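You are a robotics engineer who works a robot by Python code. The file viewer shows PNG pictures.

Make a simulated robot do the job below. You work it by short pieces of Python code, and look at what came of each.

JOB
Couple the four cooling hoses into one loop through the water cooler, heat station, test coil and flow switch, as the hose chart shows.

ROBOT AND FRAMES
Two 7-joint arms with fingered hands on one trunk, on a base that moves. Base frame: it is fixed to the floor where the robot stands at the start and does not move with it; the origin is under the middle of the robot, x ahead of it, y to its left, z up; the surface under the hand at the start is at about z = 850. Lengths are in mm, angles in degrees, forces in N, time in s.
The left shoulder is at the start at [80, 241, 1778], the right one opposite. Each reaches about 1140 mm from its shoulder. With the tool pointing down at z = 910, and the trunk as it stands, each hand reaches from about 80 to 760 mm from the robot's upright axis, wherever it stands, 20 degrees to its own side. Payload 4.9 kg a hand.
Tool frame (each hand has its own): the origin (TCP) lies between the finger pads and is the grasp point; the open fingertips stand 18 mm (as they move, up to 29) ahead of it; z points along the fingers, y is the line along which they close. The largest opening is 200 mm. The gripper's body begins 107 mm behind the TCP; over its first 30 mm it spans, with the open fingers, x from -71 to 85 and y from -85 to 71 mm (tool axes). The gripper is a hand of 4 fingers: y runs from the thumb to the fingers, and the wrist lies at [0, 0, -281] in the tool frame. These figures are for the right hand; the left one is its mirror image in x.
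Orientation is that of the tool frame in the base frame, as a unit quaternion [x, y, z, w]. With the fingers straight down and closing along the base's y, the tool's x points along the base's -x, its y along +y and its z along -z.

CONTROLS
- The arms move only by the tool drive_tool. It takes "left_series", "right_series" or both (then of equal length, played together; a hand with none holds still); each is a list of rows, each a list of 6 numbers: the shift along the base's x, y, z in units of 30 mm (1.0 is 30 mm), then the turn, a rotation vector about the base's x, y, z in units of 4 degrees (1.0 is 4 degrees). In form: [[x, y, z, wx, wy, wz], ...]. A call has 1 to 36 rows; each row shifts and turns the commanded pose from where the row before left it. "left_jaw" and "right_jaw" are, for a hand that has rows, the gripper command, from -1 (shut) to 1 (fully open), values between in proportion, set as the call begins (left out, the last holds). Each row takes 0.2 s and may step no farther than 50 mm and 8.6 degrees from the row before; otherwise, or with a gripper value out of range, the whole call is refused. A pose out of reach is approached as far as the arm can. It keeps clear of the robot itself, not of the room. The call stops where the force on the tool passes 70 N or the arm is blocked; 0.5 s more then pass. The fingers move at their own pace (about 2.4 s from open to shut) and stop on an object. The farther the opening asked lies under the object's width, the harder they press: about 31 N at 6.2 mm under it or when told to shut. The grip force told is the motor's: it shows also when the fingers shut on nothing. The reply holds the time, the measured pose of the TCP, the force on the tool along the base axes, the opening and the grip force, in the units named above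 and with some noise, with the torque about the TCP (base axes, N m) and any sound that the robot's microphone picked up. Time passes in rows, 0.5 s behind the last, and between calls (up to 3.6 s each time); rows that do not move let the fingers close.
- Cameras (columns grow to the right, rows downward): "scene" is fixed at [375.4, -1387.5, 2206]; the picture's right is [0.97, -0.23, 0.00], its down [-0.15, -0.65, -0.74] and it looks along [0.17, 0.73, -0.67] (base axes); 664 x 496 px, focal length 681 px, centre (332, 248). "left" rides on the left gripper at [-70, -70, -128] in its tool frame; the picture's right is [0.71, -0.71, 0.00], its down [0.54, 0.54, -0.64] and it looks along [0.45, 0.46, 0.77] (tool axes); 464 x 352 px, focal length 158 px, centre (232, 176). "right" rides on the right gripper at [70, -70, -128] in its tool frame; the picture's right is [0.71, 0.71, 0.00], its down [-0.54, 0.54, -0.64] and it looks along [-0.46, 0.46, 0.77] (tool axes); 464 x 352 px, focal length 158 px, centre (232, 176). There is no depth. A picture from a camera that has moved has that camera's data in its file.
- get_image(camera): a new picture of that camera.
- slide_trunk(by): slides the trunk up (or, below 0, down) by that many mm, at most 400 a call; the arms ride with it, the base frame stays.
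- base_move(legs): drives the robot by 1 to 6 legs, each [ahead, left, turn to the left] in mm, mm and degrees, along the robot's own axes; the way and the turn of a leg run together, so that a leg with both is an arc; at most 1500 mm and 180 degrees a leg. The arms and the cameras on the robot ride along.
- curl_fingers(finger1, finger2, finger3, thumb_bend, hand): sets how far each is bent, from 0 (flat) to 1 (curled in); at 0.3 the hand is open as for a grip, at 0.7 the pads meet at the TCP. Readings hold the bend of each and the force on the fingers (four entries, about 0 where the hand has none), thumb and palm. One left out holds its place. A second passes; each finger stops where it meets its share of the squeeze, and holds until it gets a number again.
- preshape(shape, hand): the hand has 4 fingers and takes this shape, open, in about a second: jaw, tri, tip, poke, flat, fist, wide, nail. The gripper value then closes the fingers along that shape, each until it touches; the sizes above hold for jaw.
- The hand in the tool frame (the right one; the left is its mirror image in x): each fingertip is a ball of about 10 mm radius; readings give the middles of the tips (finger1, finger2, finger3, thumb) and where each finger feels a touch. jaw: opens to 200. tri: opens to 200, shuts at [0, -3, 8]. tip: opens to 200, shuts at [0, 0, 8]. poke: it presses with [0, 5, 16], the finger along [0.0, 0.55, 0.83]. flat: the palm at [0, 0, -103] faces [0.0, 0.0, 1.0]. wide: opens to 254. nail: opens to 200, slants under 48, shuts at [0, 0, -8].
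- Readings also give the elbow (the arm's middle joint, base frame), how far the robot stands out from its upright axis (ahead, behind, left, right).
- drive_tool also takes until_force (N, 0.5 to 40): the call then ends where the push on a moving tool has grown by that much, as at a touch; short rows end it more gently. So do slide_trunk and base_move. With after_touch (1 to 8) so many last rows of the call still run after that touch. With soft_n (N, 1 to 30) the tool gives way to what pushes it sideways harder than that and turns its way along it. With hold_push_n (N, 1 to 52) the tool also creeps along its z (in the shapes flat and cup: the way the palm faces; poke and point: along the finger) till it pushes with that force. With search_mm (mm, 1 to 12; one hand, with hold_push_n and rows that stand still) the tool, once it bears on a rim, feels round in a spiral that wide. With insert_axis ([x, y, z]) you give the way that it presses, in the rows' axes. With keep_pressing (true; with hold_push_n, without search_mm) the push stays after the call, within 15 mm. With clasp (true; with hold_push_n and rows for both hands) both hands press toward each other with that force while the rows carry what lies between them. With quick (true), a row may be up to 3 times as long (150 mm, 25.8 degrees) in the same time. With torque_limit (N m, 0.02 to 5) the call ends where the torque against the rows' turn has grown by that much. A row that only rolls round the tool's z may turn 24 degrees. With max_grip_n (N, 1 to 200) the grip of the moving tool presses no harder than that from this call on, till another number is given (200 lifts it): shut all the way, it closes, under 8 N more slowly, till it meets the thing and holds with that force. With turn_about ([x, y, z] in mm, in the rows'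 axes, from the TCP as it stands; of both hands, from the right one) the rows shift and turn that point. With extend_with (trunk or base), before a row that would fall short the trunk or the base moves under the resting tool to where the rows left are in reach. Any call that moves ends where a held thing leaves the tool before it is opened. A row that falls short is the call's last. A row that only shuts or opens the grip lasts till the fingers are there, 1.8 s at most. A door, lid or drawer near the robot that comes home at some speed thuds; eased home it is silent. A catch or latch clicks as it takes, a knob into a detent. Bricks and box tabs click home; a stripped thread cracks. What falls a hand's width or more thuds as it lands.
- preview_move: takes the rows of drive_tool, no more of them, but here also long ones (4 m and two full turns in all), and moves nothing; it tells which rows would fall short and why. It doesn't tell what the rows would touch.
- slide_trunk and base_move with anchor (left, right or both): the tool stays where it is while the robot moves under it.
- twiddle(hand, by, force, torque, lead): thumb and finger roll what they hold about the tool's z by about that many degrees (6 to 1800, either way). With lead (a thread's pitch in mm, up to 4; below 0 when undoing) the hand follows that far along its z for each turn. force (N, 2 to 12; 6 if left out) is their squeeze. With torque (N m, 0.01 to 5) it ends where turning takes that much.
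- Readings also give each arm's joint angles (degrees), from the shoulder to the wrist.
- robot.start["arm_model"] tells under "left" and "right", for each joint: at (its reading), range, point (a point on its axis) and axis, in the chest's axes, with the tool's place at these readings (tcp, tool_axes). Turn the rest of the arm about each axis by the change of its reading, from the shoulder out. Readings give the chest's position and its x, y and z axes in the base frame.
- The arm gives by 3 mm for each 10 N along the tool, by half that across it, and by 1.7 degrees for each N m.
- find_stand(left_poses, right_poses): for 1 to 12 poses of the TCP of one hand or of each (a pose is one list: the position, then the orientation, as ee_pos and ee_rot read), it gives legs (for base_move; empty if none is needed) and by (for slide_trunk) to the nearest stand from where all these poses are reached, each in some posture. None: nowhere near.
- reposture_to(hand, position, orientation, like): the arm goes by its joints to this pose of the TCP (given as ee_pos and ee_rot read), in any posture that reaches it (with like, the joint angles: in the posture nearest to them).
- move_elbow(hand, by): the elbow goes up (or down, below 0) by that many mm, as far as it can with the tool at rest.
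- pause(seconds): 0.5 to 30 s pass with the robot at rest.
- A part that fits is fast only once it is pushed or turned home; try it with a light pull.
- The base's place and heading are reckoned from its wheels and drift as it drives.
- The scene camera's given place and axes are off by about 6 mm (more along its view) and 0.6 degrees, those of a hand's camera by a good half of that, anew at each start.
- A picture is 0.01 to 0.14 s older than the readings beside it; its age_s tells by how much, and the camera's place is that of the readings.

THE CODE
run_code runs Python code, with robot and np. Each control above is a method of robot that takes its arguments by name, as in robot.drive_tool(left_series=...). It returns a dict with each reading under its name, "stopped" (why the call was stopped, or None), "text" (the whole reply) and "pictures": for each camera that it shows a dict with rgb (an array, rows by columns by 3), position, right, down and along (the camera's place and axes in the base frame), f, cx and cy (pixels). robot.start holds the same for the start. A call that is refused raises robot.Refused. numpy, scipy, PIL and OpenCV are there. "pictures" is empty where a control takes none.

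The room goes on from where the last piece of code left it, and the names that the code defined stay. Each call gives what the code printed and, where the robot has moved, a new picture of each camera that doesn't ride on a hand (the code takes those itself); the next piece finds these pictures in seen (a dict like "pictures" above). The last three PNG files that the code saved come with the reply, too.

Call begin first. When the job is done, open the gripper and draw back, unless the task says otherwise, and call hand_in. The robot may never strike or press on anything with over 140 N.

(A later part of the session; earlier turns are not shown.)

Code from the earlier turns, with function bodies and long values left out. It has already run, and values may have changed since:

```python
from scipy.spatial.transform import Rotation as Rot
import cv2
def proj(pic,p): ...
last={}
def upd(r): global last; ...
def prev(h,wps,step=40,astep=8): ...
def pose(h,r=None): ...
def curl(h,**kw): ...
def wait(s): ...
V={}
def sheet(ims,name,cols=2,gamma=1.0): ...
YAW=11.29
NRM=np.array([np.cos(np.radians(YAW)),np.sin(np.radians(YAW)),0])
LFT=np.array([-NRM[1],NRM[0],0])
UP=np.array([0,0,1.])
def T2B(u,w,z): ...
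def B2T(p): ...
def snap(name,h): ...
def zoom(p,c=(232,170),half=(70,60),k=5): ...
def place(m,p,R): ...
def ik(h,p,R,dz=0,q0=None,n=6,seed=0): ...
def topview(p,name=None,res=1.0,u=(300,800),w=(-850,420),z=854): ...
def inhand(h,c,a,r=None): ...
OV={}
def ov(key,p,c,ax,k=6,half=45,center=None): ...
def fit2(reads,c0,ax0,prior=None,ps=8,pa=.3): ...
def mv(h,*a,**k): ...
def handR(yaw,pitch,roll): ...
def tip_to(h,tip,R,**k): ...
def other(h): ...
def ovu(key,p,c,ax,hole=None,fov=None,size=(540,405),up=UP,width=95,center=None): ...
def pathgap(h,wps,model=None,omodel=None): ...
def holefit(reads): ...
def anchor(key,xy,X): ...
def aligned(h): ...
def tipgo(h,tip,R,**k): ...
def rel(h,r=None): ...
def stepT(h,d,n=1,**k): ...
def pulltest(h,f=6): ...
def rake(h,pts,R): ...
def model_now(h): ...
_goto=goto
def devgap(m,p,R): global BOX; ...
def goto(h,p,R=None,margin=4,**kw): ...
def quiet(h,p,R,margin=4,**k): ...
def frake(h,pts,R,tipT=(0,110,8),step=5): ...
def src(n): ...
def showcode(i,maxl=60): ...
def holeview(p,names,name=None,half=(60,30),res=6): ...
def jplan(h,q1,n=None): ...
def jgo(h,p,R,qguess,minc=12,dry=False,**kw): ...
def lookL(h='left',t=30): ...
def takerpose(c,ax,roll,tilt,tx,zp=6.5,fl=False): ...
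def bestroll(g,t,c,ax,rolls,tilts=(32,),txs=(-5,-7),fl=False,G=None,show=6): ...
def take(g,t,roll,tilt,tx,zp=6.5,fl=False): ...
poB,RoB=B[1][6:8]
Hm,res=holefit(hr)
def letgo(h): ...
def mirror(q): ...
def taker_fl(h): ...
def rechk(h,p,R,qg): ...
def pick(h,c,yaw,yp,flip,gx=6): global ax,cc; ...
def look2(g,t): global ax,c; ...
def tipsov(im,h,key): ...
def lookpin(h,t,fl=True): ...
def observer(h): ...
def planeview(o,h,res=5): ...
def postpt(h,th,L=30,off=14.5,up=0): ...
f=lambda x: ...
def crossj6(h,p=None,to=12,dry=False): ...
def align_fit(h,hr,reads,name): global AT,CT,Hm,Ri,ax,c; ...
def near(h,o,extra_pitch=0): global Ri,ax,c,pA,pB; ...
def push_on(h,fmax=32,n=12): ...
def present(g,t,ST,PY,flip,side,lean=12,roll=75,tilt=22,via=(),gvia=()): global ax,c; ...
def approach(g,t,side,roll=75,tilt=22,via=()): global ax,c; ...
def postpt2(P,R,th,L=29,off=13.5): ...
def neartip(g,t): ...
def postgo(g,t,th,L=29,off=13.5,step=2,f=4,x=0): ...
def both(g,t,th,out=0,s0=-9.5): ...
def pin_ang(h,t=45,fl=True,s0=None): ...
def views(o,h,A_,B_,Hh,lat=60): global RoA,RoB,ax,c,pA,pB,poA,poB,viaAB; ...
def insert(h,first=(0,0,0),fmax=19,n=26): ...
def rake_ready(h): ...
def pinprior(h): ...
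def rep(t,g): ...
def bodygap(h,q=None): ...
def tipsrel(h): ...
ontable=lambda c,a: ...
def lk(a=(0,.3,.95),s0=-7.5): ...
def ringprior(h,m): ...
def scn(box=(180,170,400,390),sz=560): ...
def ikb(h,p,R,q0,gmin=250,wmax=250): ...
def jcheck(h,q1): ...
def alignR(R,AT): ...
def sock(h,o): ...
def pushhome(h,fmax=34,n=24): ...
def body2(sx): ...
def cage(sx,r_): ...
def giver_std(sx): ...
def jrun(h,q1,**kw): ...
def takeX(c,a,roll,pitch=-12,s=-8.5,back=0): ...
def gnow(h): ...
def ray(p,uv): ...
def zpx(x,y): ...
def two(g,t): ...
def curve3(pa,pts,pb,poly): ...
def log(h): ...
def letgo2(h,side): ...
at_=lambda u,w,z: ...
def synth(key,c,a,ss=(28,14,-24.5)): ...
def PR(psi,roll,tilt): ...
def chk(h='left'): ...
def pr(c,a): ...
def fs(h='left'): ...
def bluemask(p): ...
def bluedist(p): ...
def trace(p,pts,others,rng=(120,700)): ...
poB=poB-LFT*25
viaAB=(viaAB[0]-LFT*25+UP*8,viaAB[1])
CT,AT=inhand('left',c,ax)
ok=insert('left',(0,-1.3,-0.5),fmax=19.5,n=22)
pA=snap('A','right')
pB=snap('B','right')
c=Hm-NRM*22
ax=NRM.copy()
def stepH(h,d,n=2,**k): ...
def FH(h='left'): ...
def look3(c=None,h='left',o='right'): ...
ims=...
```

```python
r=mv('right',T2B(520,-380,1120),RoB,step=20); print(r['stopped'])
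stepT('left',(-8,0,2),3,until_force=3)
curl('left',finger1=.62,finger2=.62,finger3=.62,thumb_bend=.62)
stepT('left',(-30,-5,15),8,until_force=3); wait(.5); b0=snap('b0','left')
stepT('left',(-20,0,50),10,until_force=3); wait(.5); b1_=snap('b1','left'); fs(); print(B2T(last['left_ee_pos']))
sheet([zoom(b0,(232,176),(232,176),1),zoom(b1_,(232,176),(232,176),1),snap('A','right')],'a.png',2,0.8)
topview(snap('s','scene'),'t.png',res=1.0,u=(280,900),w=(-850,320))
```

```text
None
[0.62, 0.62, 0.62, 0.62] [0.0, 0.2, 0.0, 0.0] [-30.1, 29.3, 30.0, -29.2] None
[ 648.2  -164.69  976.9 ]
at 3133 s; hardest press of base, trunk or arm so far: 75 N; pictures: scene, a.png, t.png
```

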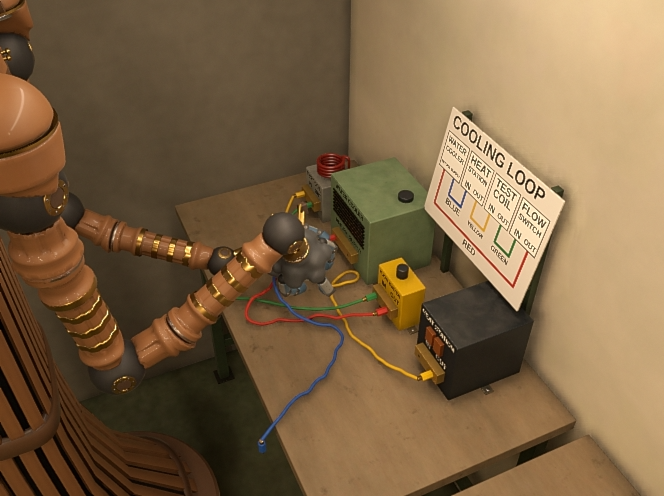

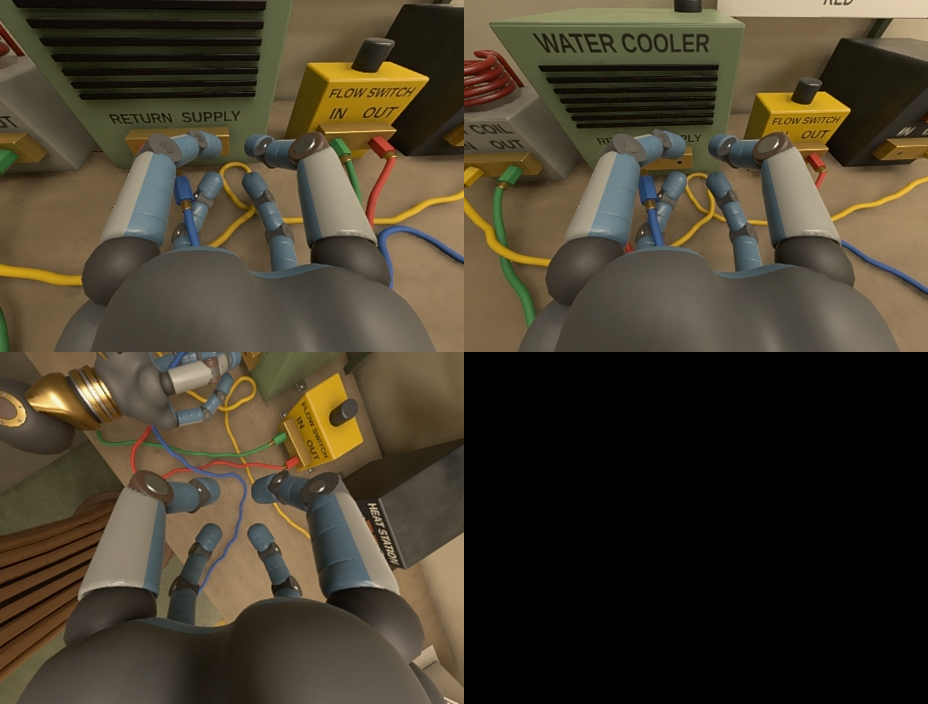

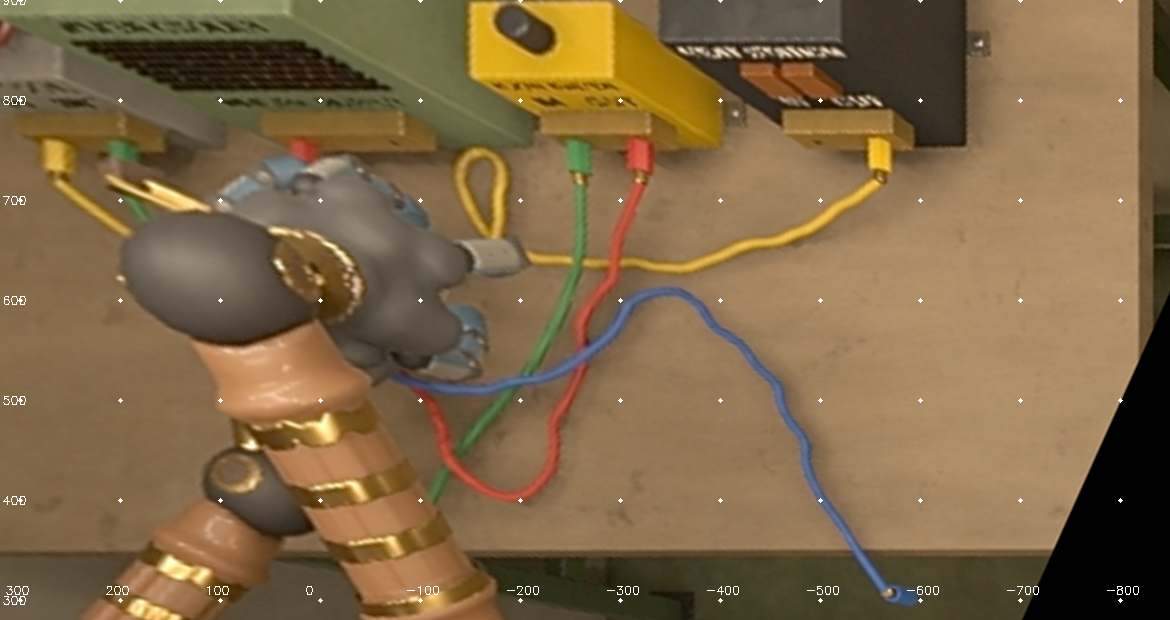

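```python
print(last['right_joint angles'],B2T(pose('right')[0]))
Rb=handR(YAW-15,-58,180); b2g=T2B(325,-595,828); ph=b2g-Rb.apply([0,0,75])
via=(T2B(420,-520,1080),Rot.from_rotvec((Rb*pose('right')[1].inv()).as_rotvec()/2)*pose('right')[1])
print(np.degrees((Rb*pose('right')[1].inv()).magnitude()),prev('right',[via,(ph+UP*40,Rb),(ph,Rb),(b2g,Rb)]))
q=np.array(last['right_joint angles'])
for p_,R_ in (via,(ph,Rb),(b2g,Rb)):
    o=ikb('right',p_,R_,q); q=o[1]; print(o,bodygap('right',q)[0])
```

```text
[-48.4, 1.8, 45.3, 123.8, 20.0, -100.8, 85.3] [ 520.88 -380.03 1120.7 ]
114.08697355605136 every row is in reach
right fingertips at the last pose, as now bent (base frame): [[436.0, -555.0, 821.0], [409.0, -518.0, 802.0], [441.0, -485.0, 821.0], [468.0, -522.0, 839.0]]
(0.0, array([  2. , -21.6,   7.1, 135.8,  16.8, -80.9, 128.5])) 250
(3.8, array([ 20.1, -39.4,  -1. , 120.6,   3.8, -49.4, 172. ])) 202
(4.1, array([ 20.2, -32. ,  -1.5, 108.2,   3.8, -44.5, 172. ])) 201
at 3133 s; hardest press of base, trunk or arm so far: 75 N; pictures: scene
```

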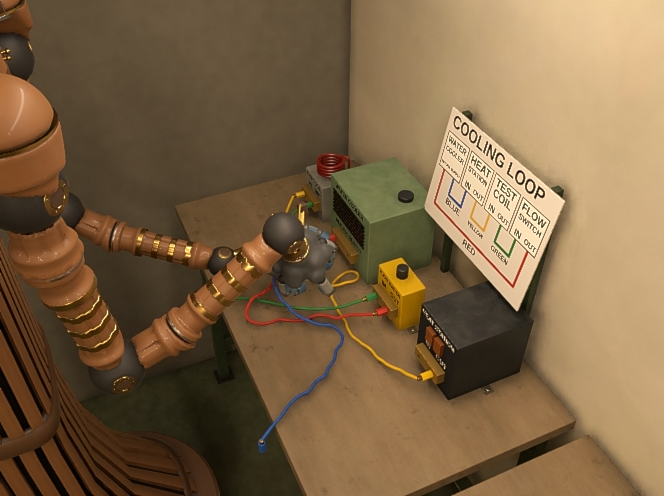

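```python
for R_ in (Rb,handR(YAW-15,-58,0)):
    for o in ik('right',b2g,R_,n=8)[:5]: print(o[:4],bodygap('right',o[2])[0])
    print()
```

```text
(0.0, 24.0, array([ -54.,  -42.,   23.,  108.,  -13.,  -49., -121.]), array([-152., -726., 1245.])) 380
(0.0, 24.0, array([ -54.,  -42.,   23.,  108.,  -13.,  -49., -121.]), array([-152., -726., 1245.])) 380
(0.0, 24.0, array([ -54.,  -42.,   23.,  108.,  -13.,  -49., -121.]), array([-152., -726., 1245.])) 380
(0.0, 28.0, array([ 69., -38., -20., 108.,  11., -48., 132.]), array([ -70., -269., 1228.])) 11
(2.8, 0.0, array([-82., -51.,  25., 108., 164.,  55.,  89.]), array([ -39., -825., 1293.])) 391

(0.0, 34.0, array([ 15., -32.,   0., 108.,   1., -44.,  -2.]), array([-194., -446., 1203.])) 217
(0.0, 34.0, array([ 15., -32.,   0., 108.,   1., -44.,  -2.]), array([-194., -446., 1203.])) 217
(0.0, 34.0, array([ 15., -32.,   0., 108.,   1., -44.,  -2.]), array([-194., -446., 1203.])) 217
(0.0, 34.0, array([ 12., -32.,   1., 108.,   0., -44.,   0.]), array([-197., -457., 1203.])) 225
(0.0, 34.0, array([ 13., -32.,   1., 108.,   0., -44.,  -0.]), array([-197., -454., 1203.])) 223
at 3133 s; hardest press of base, trunk or arm so far: 75 N; pictures: none, as the robot has not moved
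```

```python
Rb=handR(YAW-15,-58,0); ph=b2g-Rb.apply([0,0,70])
via=(T2B(430,-520,1080),Rot.from_rotvec((Rb*pose('right')[1].inv()).as_rotvec()/2)*pose('right')[1])
print(prev('right',[via,(ph+UP*40,Rb),(ph,Rb)])[:200],pathgap('right',[via,(ph+UP*40,Rb),(ph,Rb)],None,place(model_now('left'),*pose('left'))))
r=mv('right',*via); print(r['right_joint angles'],bodygap('right')[0])
curl('right',finger1=.58,finger3=.58,finger2=.42,thumb_bend=.42)
R0_=handR(YAW+25,-55,0); r=mv('right',b2g-R0_.apply([0,0,70])+UP*20,R0_); print(r['right_joint angles'],bodygap('right')[0]); wait(.5); V['t0']=snap('t','right')
r=mv('right',ph,Rb); print(r['right_joint angles'],bodygap('right')[0]); wait(.5); V['t1']=snap('t','right')
sheet([V['t0'],V['t1'],ov('T0',V['t0'],b2g,-UP+NRM*.01),ov('T1',V['t1'],b2g,-UP+NRM*.01)],'a.png',2,0.8)
```

```text
every row is in reach
right fingertips at the last pose, as now bent (base frame): [[404.0, -483.0, 880.0], [431.0, -520.0, 899.0], [399.0, -553.0, 880.0], [372.0, -516.0, 862.0]] ((44.5, 2, 11), 157.1)
  goto err [-2.48 -1.95  0.1 ] 0.4 ["right joints allow a turn about the tool's z of: [120.0, -280.0]", 'hardest press of base, trunk or arm so far: 75 N', 'stops so far: 5, the hardest at 89 N']
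[-51.9, -20.0, 48.1, 133.6, 17.3, -95.7, 58.4] 359
[-61.3, -61.5, 29.9, 116.7, 24.7, -27.1, 8.4] 476
[-21.5, -41.9, 12.3, 119.9, -8.8, -50.2, 31.9] 316
at 3143 s; hardest press of base, trunk or arm so far: 75 N; pictures: scene, a.png
```

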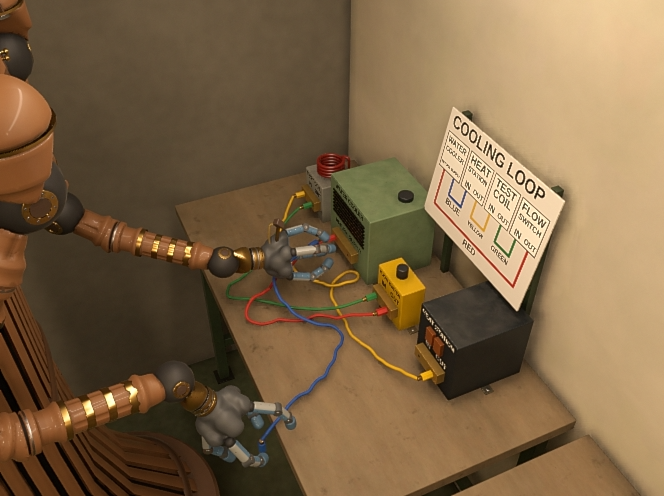

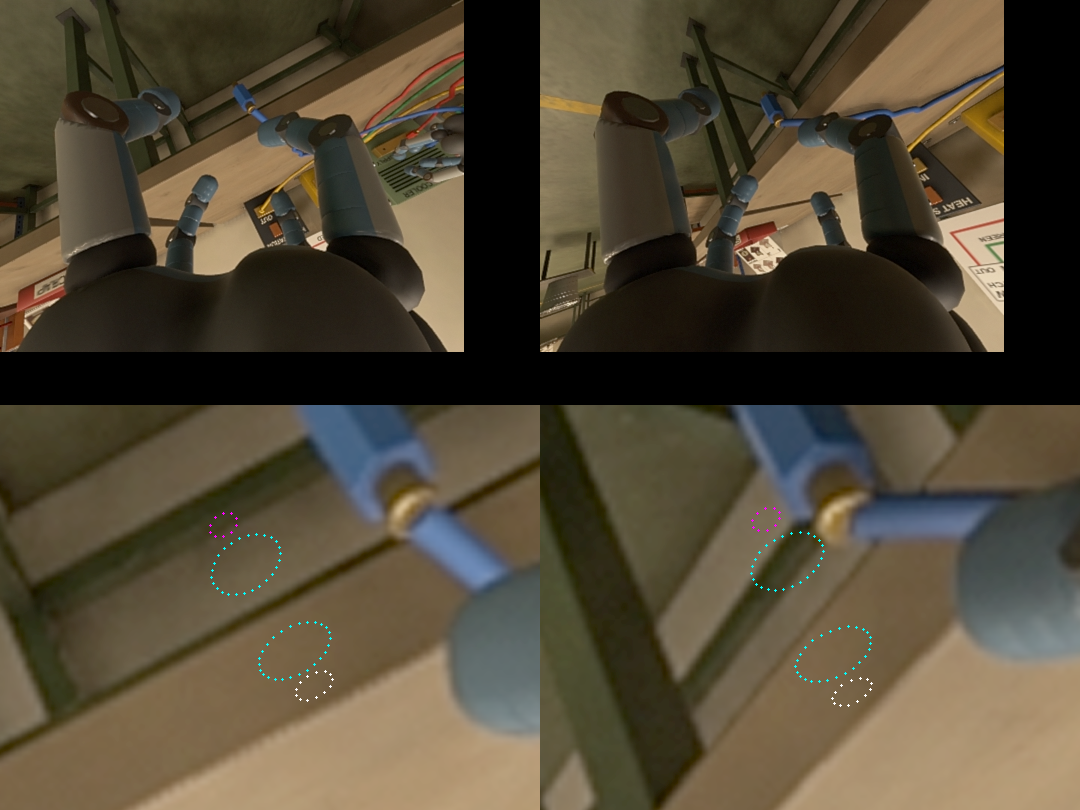

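```python
X,e=holefit({'T0':(407,108),'T1':(293,110)}); print(B2T(X),e)
a2=-UP+NRM*.01; a2/=np.linalg.norm(a2); c2=X+a2*24.5
R2_=handR(YAW-45,-45,0); r=mv('right',c2-R2_.apply([0,0,60])+UP*15,R2_); print(r['right_joint angles'],bodygap('right')[0]); wait(.5); V['t2']=snap('t','right')
sheet([ov('T0',V['t0'],c2,a2,k=8,half=34),ov('T1',V['t1'],c2,a2,k=8,half=34),ov('T2',V['t2'],c2,a2,k=8,half=34),V['t2']],'a.png',2,0.8)
```

```text
[ 302.46 -563.25  840.25] [array([-0.2, -0.7]), array([0.5, 0.6])]
[1.2, -38.2, -14.9, 110.8, -55.6, -55.4, 77.9] 179
at 3145 s; hardest press of base, trunk or arm so far: 75 N; pictures: scene, a.png
```

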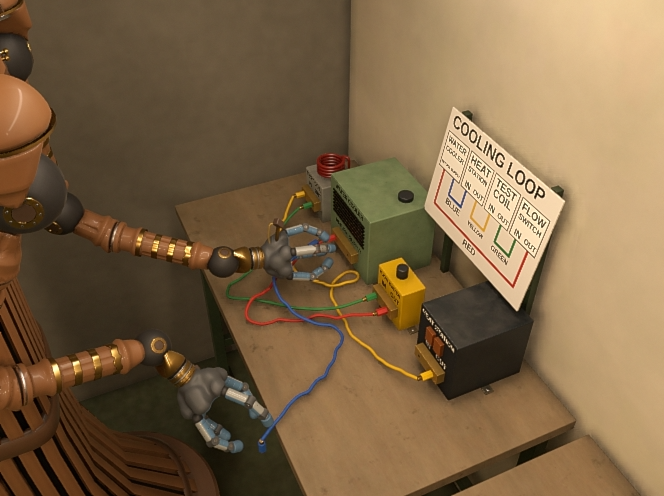

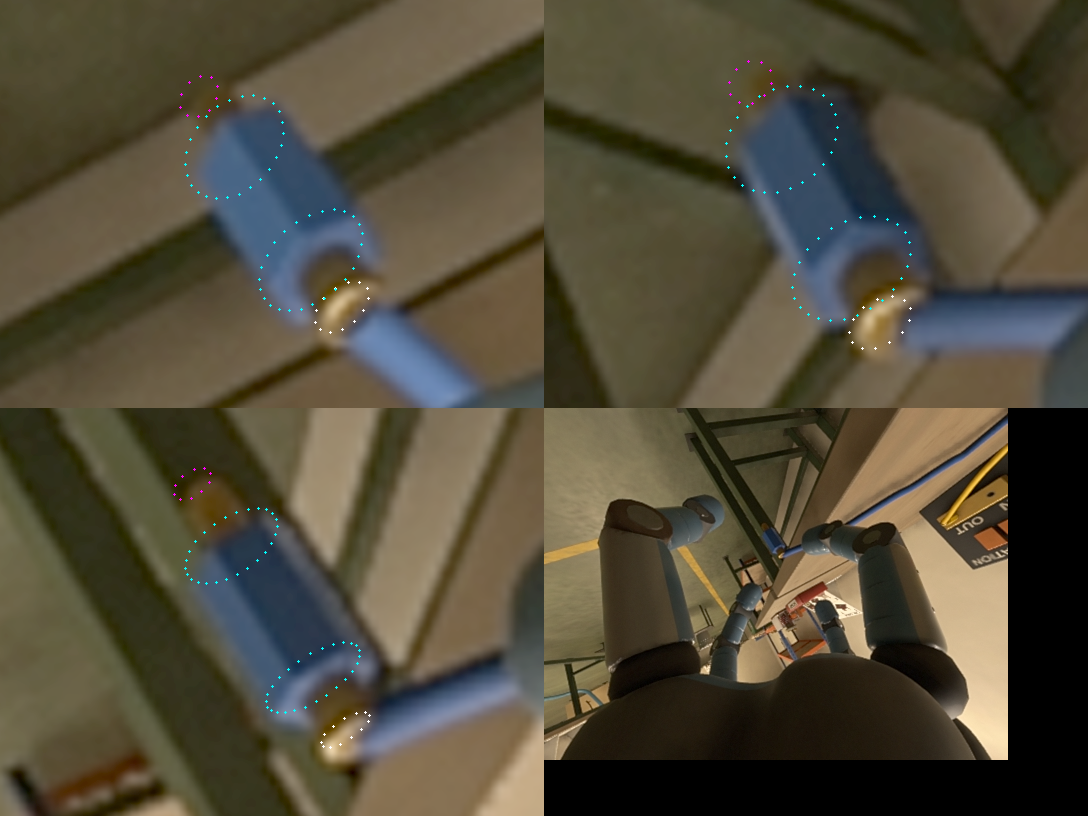

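```python
r=mv('right',c2-Rb.apply([0,0,70])+UP*10,Rb); print(r['right_joint angles'],bodygap('right')[0])
cc,aa=fit2({'T0':[(28,208,98),(-14,326,271),(None,345,305)],'T1':[(28,216,85),(-14,326,277),(None,341,320)],'T2':[(28,200,84),(14,238,150),(-14,326,282)]},c2,a2,ps=10,pa=.3)
print(B2T(cc),B2T(aa))
def cornerang(key,xy,c,a,s=-14):
    p,u0,v0,k=OV[key]; o,d=ray(p,u0+xy[0]/k,v0+xy[1]/k); m=c+a*s; x=o+d*((m-o)@a)/(d@a); v=B2T(x-m); return round(np.degrees(np.arctan2(v[1],v[0]))),round(np.linalg.norm(v),1)
for key,L in {'T0':[(300,235),(345,222),(275,282)],'T1':[(294,232),(349,218),(268,282)],'T2':[(283,282),(350,242)]}.items():
    print(key,[cornerang(key,xy,cc,aa) for xy in L])
def hexov(key,c,a,ang,im):
    p,u0,v0,k=OV[key]; e1=NRM-(NRM@a)*a; e1/=np.linalg.norm(e1); e2=LFT-(LFT@a)*a-(LFT@e1)*e1; e2/=np.linalg.norm(e2)
    for i in range(6):
        t=np.radians(ang+60*i); v=8.8*(np.cos(t)*e1+np.sin(t)*e2)
        if v@(p['position']-c)<0: continue
        for s in np.linspace(-14,14,8):
            q=(proj(p,c+a*s+v)-[u0,v0])*k; cv2.circle(im,(int(q[0]),int(q[1])),1,(255,0,0),-1)
    return im
```

```text
[-24.5, -44.3, 8.6, 121.0, -14.1, -50.7, 39.8] 301
fit [ 407.04 -492.    818.47] [-0.01  0.   -1.  ] res [ 0.6 -0.9 -0.4 -0.1  0.5 -0.5 -0.  -1.5  0.1  0.9 -0.3  0.1  0.9  0.2  0.1  0.4 -0.   0.1  0.3 -0.  -0.1]
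[ 302.84 -562.17  818.47] [-0.01  0.01 -1.  ]
T0 [(-164, np.float64(10.1)), (150, np.float64(8.7)), (-114, np.float64(8.8))]
T1 [(149, np.float64(10.5)), (104, np.float64(10.0)), (-162, np.float64(8.3))]
T2 [(148, np.float64(10.5)), (73, np.float64(9.5))]
at 3147 s; hardest press of base, trunk or arm so far: 75 N; pictures: scene
```

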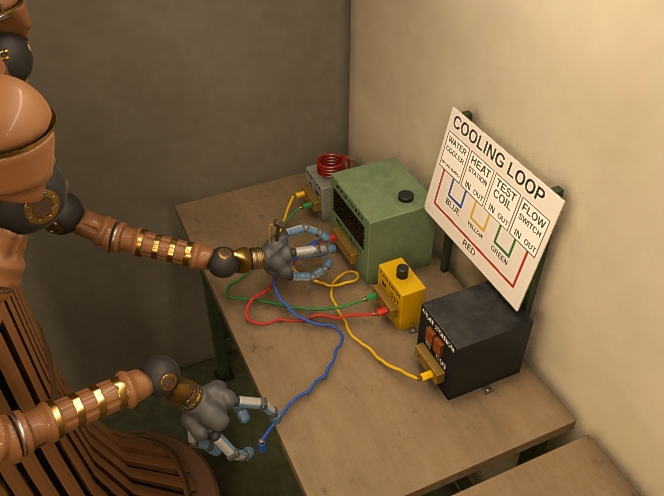

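```python
curl('right',finger1=.6,finger3=.6,finger2=.3,thumb_bend=.42)
Rd=handR(YAW+24,-55,0); pt_=cc-4.5*aa; pd=pt_-Rd.apply([0,0,7.0])
print([np.round(B2T(pd+Rd.apply(t)),1) for t in last['right_fingertips']],prev('right',[(pd-Rd.apply([0,0,55]),Rd),(pd,Rd)])[:60])
r=_goto('right',pd-Rd.apply([0,0,55]),Rd,step=12); wait(.5); V['t0']=snap('t','right')
r=quiet('right',pd-Rd.apply([0,0,18]),Rd,step=4,until_force=3); print(r['stopped'])
r=quiet('right',pd,Rd,step=2,until_force=3); print(r['stopped'],r['right_joint angles'],bodygap('right')[0]); wait(.5); P,R=pose('right'); print(R.inv().apply(pt_-P)); V['t1']=snap('t','right')
sheet([hexov('T0',cc,aa,24,ov('T0',V['t0'],cc,aa,k=8,half=34)),hexov('T1',cc,aa,24,tipsov(ov('T1',V['t1'],cc,aa,k=6),'right','T1')),V['t1']],'a.png',2,0.8)
```

```text
[array([ 289.5, -530.9,  821.5]), array([ 384.6, -526.7,  885.1]), array([ 317. , -594. ,  822.6]), array([ 244.3, -588.5,  777.1])] every row is in reach
right fingertips at the last pose, as 
None
None [-63.4, -52.2, 25.5, 106.7, 10.2, -25.5, 19.4] 433
[ 0.47 -0.73  6.49]
at 3157 s; hardest press of base, trunk or arm so far: 75 N; pictures: scene, a.png
```

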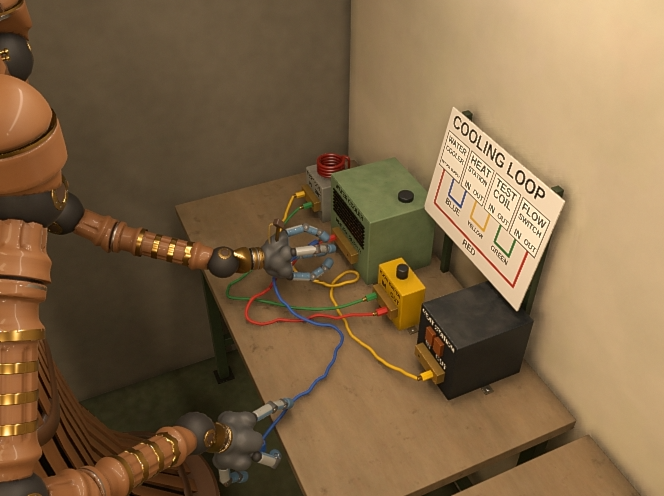

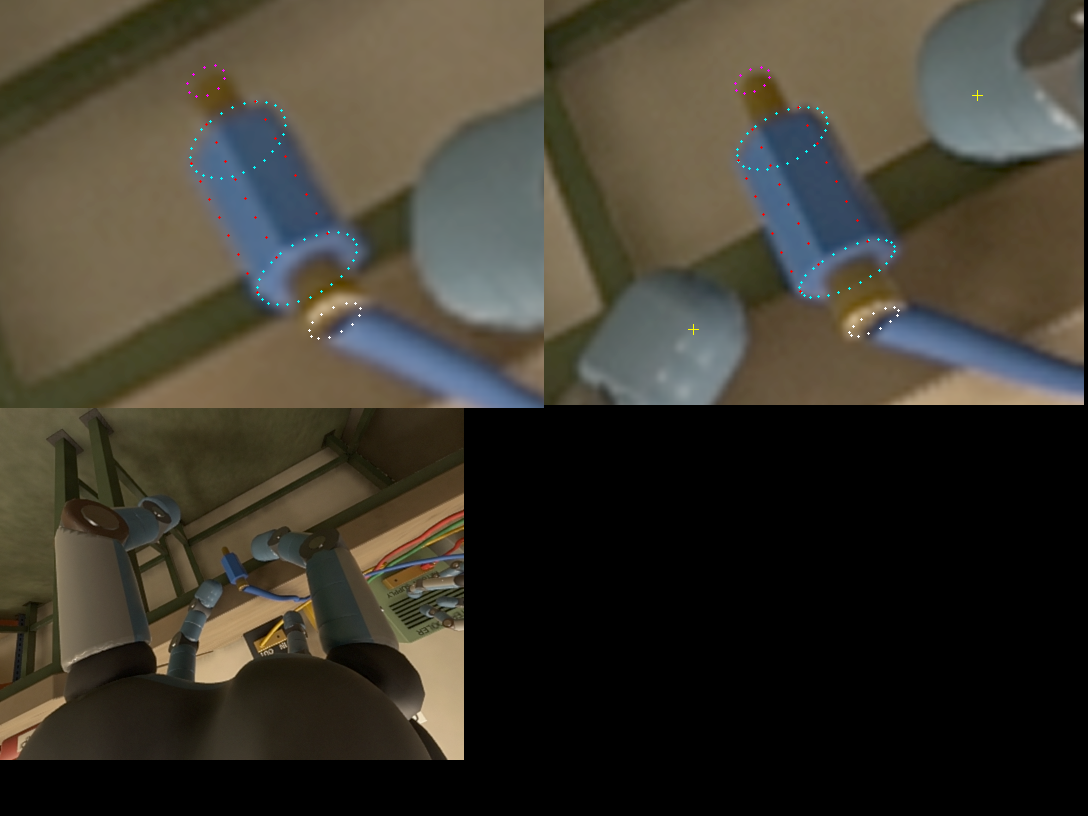

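```python
Rd=handR(YAW+12,-55,0); pd=pt_-Rd.apply([-0.5,0,7.0])
r=quiet('right',pd,Rd,step=2,until_force=3); wait(.5); P,R=pose('right'); print(r['stopped'],R.inv().apply(pt_-P)); V['t1']=snap('t','right')
e=R.inv().apply(pt_-P)-np.array([-0.5,0,7.])
if np.linalg.norm(e)>0.9: stepH('right',e); wait(.5); P,R=pose('right'); print(R.inv().apply(pt_-P)); V['t1']=snap('t','right')
im1=hexov('T1',cc,aa,12,tipsov(ov('T1',V['t1'],cc,aa,k=6),'right','T1'))
curl('right',finger1=0.655,finger3=0.655); r=curl('right',finger1=0.76,finger3=0.76); r=wait(1); fs('right'); print(last['right_fingertips'])
sheet([im1,hexov('T',cc,aa,12,tipsov(ov('T',snap('t','right'),cc,aa),'right','T'))],'a.png',2,0.8)
```

```text
None [-0.54  0.38  7.75]
[0.68, 0.3, 0.68, 0.43] [7.6, 0.1, 7.5, 0.1] [14.6, -16.0, 108.6, -78.9] [[8.3, 0.0, 8.2], None, [-7.9, 0.7, 7.5], None]
[[14.6, 0.0, 7.3], [-0.8, 108.6, 7.2], [-16.0, -0.5, 7.3], [-0.2, -78.9, 7.8]]
at 3161 s; hardest press of base, trunk or arm so far: 75 N; pictures: scene, a.png
```

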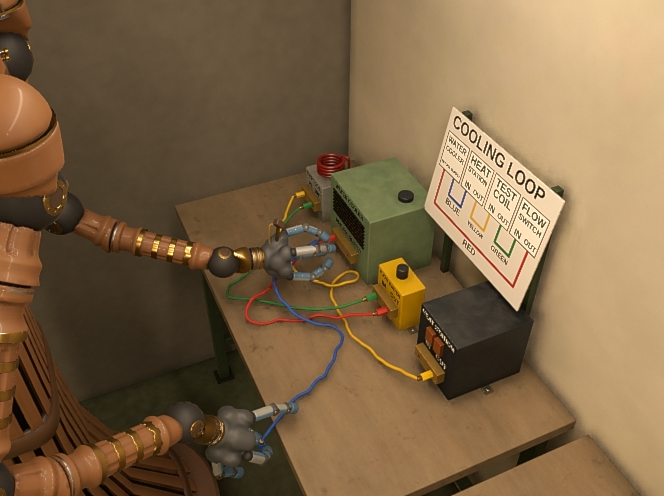

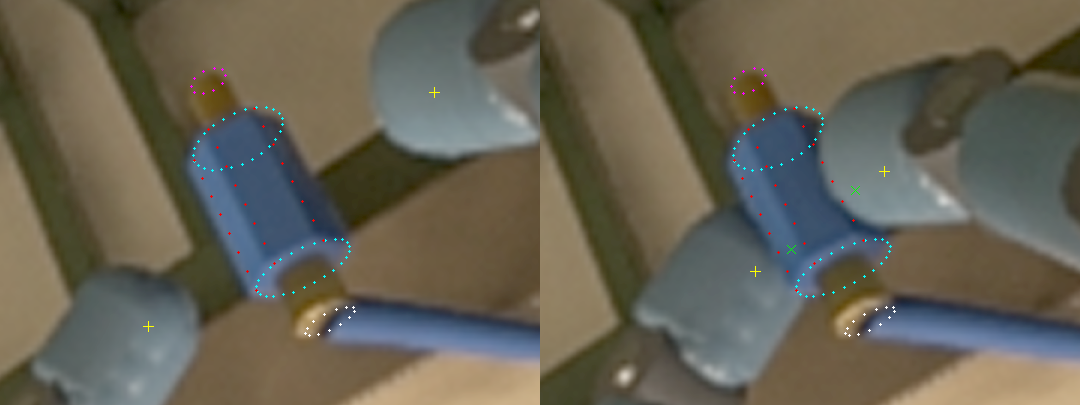

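```python
R1=handR(YAW-20,-64,0); r=quiet('right',pt_+UP*28-R1.apply([0,0,7.5]),R1,step=3,astep=4) ; wait(.5); fs('right'); print(r['right_joint angles'],bodygap('right')[0])
ims=lookpin('right',62)
for b in (0.5,0.6):
    r=curl('right',finger2=b,thumb_bend=b); fs('right')
ims+=lookpin('right',62)
sheet(ims,'a.png',2,0.8)
```

```text
[0.68, 0.3, 0.68, 0.43] [7.6, 0.1, 7.6, 0.1] [14.6, -16.0, 108.6, -78.9] [[7.6, 0.3, 7.5], None, [-7.9, -0.3, 8.3], None]
[-29.3, -36.9, 13.7, 116.2, -8.6, -59.9, 41.4] 319
[0.68, 0.42, 0.68, 0.5] [7.5, 0.0, 7.5, 0.1] [14.6, -16.0, 78.2, -59.7] [[7.5, -0.2, 8.3], None, [-8.2, 0.6, 8.5], None]
[0.68, 0.56, 0.68, 0.6] [7.5, 0.0, 7.7, 0.0] [14.6, -16.0, 42.8, -34.5] [[7.9, -0.4, 7.9], None, [-7.7, 0.1, 8.6], None]
at 3166 s; hardest press of base, trunk or arm so far: 75 N; pictures: scene, a.png
```

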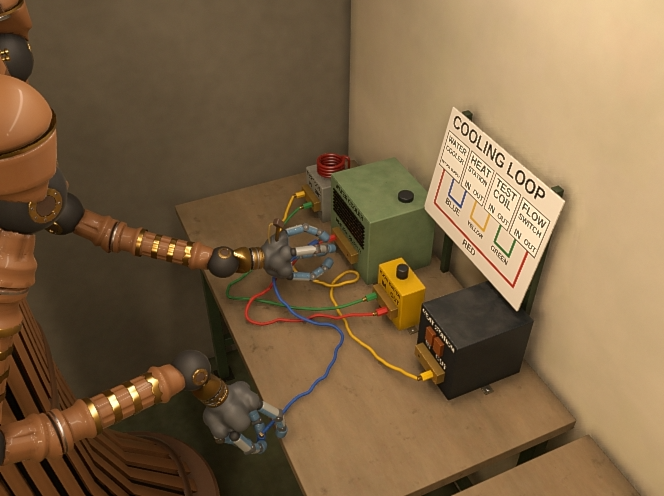

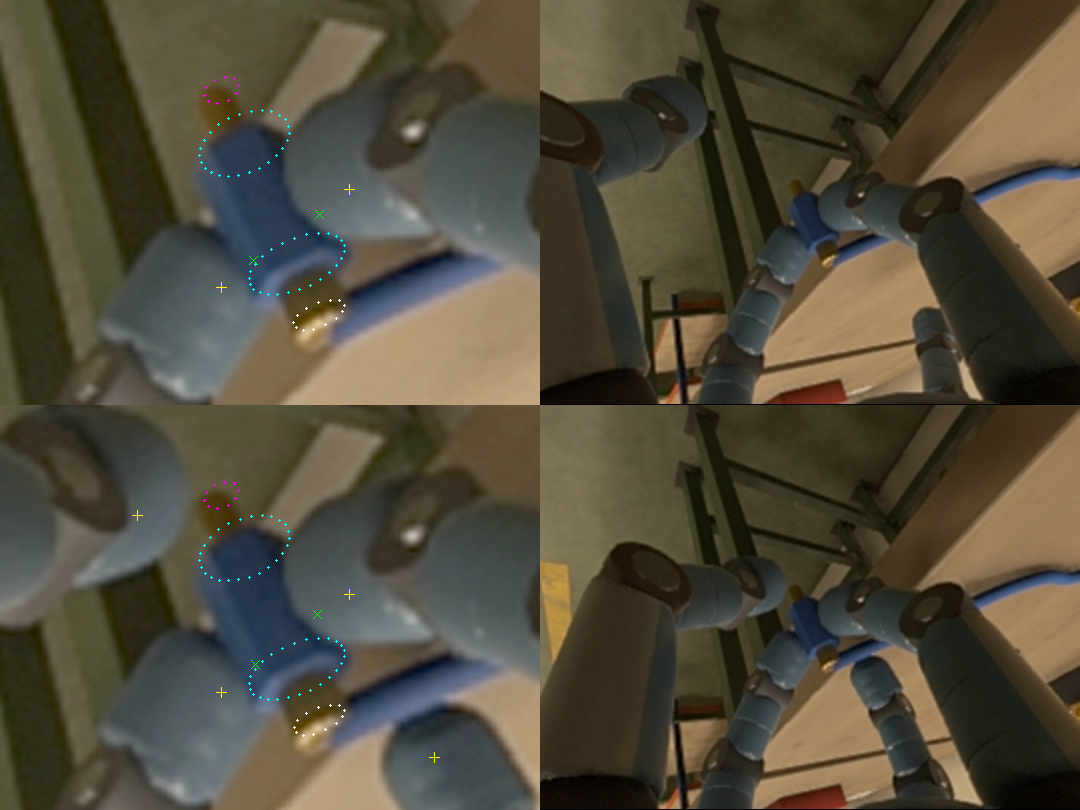

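```python
ims=[]
for b in (0.63,0.655,0.672):
    r=curl('right',finger2=b,thumb_bend=b); fs('right')
    if b>0.65: ims+=lookpin('right',72)
sheet(ims,'a.png',2,0.7)
```

```text
[0.68, 0.63, 0.68, 0.63] [7.5, 0.1, 7.6, 0.0] [14.6, -16.0, 26.6, -26.5] [[7.6, -0.5, 7.6], None, [-7.2, 0.3, 7.9], None]
[0.68, 0.65, 0.68, 0.65] [7.5, 0.2, 7.5, 0.5] [14.6, -16.0, 22.8, -23.6] [[8.0, 0.0, 7.7], None, [-7.8, -0.2, 8.4], [-0.4, -15.0, 13.3]]
[0.68, 0.64, 0.68, 0.64] [8.1, 0.1, 8.0, 0.1] [15.5, -15.0, 22.2, -20.6] [[7.4, -0.2, 7.4], None, [-7.9, -1.6, 8.3], None]
at 3169 s; hardest press of base, trunk or arm so far: 75 N; pictures: scene, a.png
```

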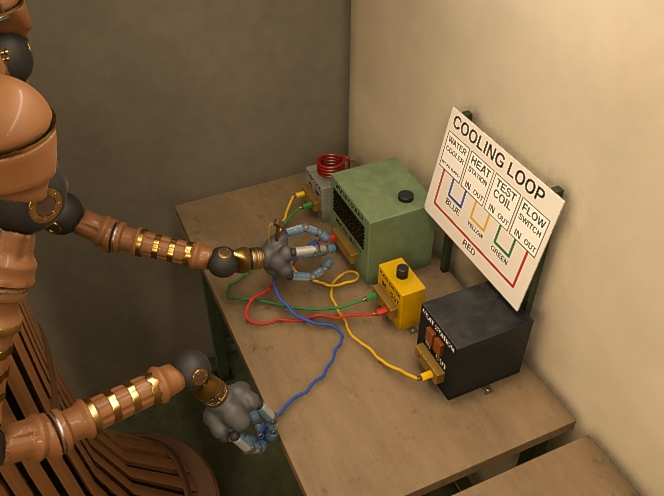

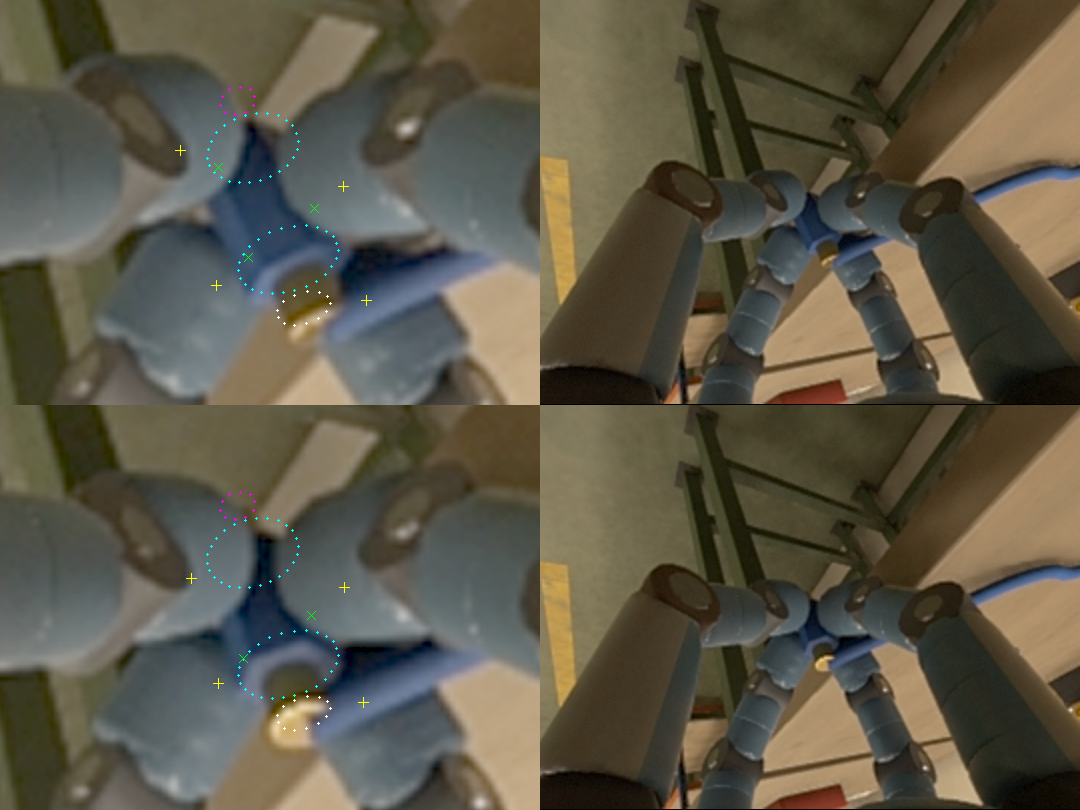

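```python
ims=[]
for b2_,bt_ in ((0.685,0.682),(0.695,0.69)):
    r=curl('right',finger2=b2_,thumb_bend=bt_); fs('right'); wait(.5); fs('right'); print(last['right_fingertips'])
    ims+=lookpin('right',85)
sheet(ims,'a.png',2,0.7)
```

```text
[0.68, 0.66, 0.69, 0.7] [7.2, 5.1, 5.4, 5.8] [15.2, -13.5, 18.1, -15.2] [[7.9, 1.5, 6.7], [0.1, 11.6, 10.4], [-7.9, 0.1, 7.4], [-0.9, -8.4, 11.0]]
[0.69, 0.66, 0.69, 0.7] [6.7, 4.7, 6.0, 5.9] [15.2, -13.0, 17.3, -15.2] [[6.9, 0.9, 6.7], [-0.6, 12.1, 9.5], [-9.0, 1.0, 6.5], [-1.5, -7.4, 11.5]]
[[15.2, 1.1, 7.3], [-0.5, 17.3, 10.2], [-13.0, 0.8, 6.8], [0.4, -15.2, 11.0]]
[0.69, 0.67, 0.69, 0.7] [6.5, 3.4, 7.1, 2.7] [15.1, -13.3, 16.5, -17.1] [[7.8, 0.1, 7.1], [-1.8, 9.4, 9.0], [-9.8, -0.9, 6.9], [-1.8, -8.8, 10.6]]
[0.69, 0.67, 0.69, 0.69] [6.5, 6.1, 6.9, 5.1] [13.9, -13.3, 15.6, -16.1] [[6.9, 0.2, 6.7], [-1.5, 10.4, 9.3], [-9.0, -1.2, 7.4], [-2.1, -8.9, 10.4]]
[[13.9, -0.1, 6.5], [0.0, 15.6, 9.2], [-13.3, -0.5, 7.5], [-0.2, -16.1, 10.6]]
at 3172 s; hardest press of base, trunk or arm so far: 75 N; pictures: scene, a.png
```

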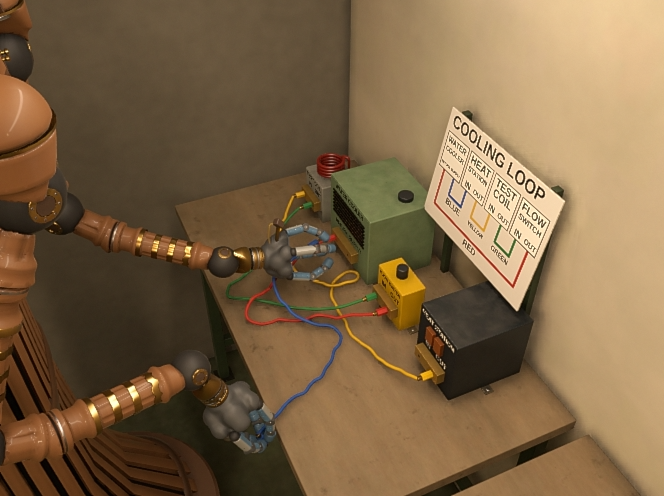

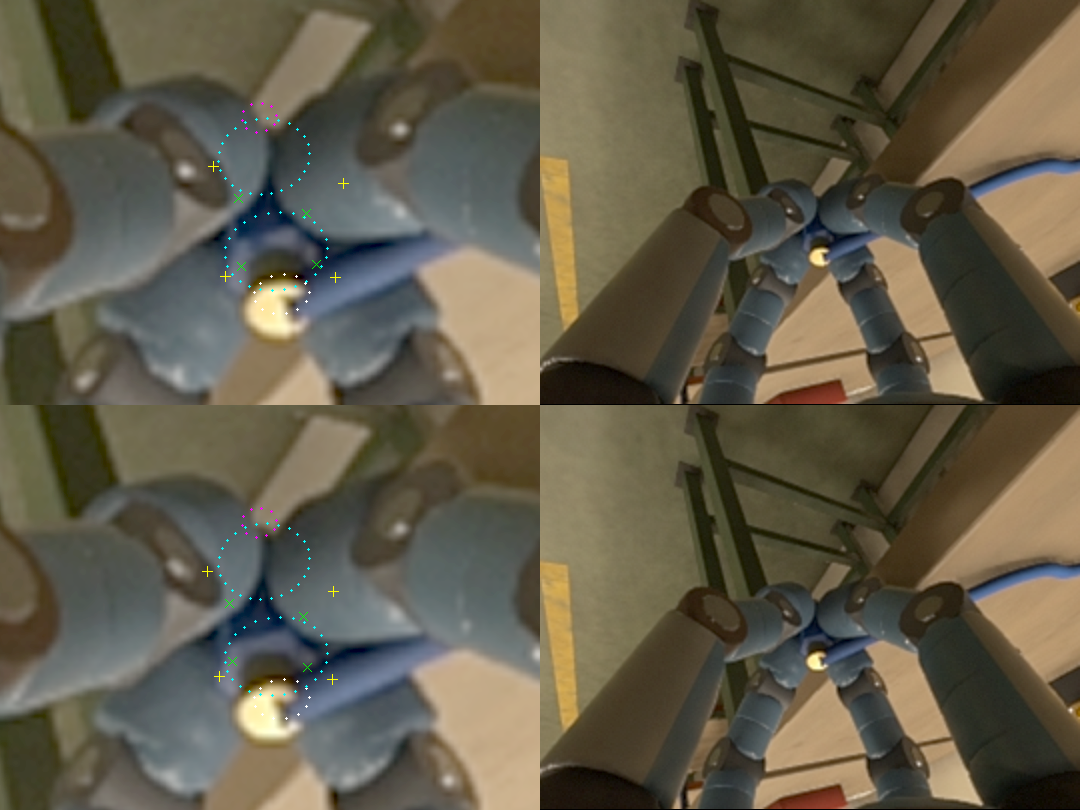

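```python
CT=np.array([0,0,11.]); AT=np.array([0,0,1.])
wps=[(T2B(330,-570,930),handR(YAW-15,-58,-15)),(T2B(400,-590,985),handR(YAW-10,-38,-60)),(T2B(480,-600,1000),handR(YAW-5,-20,-105)),(T2B(560,-590,1000),handR(YAW,-10,-135))]
print(prev('right',wps)[:300])
ims=[]
for p_,R_ in wps:
    r=goto('right',p_,R_,step=10); print(r['stopped'],r['right_joint angles'],bodygap('right')[0]); fs('right'); ims.append(zoom(snap('b','right'),(232,160),(135,101),2))
    if r['stopped'] or bodygap('right')[0]<200: break
sheet(ims,'a.png',2,0.7)
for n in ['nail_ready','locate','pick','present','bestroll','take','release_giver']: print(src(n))
```

```text
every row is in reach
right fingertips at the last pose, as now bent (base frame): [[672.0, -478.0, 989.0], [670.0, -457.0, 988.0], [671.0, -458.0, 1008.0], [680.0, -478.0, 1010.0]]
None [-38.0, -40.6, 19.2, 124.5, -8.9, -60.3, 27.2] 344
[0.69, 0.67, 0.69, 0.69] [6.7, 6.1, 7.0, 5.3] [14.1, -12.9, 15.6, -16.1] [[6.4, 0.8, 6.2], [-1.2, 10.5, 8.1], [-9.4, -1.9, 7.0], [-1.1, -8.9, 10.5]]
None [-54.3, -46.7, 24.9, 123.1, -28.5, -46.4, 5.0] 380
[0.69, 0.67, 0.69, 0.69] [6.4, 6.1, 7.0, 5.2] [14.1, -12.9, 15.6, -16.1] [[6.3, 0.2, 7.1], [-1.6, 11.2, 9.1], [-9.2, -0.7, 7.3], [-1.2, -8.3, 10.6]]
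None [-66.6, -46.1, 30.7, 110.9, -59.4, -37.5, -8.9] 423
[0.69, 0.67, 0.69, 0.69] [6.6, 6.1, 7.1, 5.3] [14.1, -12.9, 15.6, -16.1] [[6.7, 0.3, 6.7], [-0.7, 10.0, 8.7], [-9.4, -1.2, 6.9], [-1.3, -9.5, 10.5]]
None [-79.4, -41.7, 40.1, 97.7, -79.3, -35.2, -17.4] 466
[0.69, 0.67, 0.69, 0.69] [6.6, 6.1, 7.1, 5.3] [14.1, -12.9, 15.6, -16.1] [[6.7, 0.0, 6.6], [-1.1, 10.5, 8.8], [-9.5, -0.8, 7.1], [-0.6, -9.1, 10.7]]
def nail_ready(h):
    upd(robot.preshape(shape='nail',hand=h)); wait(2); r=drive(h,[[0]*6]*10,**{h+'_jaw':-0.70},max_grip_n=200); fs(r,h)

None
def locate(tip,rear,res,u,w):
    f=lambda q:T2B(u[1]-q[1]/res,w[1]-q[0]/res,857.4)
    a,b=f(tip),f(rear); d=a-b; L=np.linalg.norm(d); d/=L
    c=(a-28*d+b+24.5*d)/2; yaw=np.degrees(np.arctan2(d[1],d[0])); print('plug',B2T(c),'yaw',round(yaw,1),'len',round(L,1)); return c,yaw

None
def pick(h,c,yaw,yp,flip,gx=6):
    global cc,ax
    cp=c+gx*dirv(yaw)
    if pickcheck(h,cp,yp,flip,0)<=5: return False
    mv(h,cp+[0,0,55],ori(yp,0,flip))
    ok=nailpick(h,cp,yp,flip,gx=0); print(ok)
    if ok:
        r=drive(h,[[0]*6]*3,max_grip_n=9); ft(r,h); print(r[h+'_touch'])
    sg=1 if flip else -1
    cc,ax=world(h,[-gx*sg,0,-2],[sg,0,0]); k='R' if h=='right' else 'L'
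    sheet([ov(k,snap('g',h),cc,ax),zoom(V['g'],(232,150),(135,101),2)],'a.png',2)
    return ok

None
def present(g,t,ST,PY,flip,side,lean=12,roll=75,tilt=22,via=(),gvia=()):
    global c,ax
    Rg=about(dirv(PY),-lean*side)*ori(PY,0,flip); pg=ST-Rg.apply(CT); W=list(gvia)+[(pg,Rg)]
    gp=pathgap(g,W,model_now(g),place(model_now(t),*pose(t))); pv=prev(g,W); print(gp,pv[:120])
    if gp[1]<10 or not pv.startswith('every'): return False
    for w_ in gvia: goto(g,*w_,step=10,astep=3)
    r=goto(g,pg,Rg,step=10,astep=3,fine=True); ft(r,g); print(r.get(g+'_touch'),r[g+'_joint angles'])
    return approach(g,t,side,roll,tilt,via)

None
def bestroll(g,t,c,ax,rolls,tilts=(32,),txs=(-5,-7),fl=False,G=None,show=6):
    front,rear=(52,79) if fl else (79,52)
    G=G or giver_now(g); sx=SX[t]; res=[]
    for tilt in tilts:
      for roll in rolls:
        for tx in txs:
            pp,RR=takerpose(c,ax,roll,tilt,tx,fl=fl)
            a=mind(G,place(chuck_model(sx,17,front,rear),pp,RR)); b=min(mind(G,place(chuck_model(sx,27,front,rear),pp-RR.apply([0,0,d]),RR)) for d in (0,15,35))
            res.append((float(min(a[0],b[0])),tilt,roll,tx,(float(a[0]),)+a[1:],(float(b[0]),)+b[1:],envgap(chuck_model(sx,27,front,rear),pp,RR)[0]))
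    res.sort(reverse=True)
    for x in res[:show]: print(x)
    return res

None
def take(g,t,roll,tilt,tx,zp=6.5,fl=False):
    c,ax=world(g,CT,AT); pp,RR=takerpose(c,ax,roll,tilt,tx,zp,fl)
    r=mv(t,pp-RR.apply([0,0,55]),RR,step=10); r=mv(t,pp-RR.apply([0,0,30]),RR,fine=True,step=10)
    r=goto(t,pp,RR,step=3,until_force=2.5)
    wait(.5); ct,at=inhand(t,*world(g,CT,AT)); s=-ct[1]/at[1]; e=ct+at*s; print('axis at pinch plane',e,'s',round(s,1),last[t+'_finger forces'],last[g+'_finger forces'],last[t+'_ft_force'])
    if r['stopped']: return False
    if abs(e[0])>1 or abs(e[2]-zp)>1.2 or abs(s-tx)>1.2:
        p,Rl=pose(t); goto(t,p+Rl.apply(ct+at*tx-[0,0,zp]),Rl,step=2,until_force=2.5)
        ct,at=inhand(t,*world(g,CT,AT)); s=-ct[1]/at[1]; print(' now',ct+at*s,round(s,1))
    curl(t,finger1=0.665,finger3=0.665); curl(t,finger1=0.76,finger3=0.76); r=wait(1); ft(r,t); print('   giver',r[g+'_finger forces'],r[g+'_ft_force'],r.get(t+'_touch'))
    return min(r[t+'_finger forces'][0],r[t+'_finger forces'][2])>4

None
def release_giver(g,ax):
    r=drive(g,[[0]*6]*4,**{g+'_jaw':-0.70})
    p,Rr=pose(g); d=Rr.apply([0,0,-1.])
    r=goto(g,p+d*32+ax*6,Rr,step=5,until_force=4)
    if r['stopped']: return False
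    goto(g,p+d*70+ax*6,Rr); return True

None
at 3181 s; hardest press of base, trunk or arm so far: 75 N; pictures: scene, a.png
```

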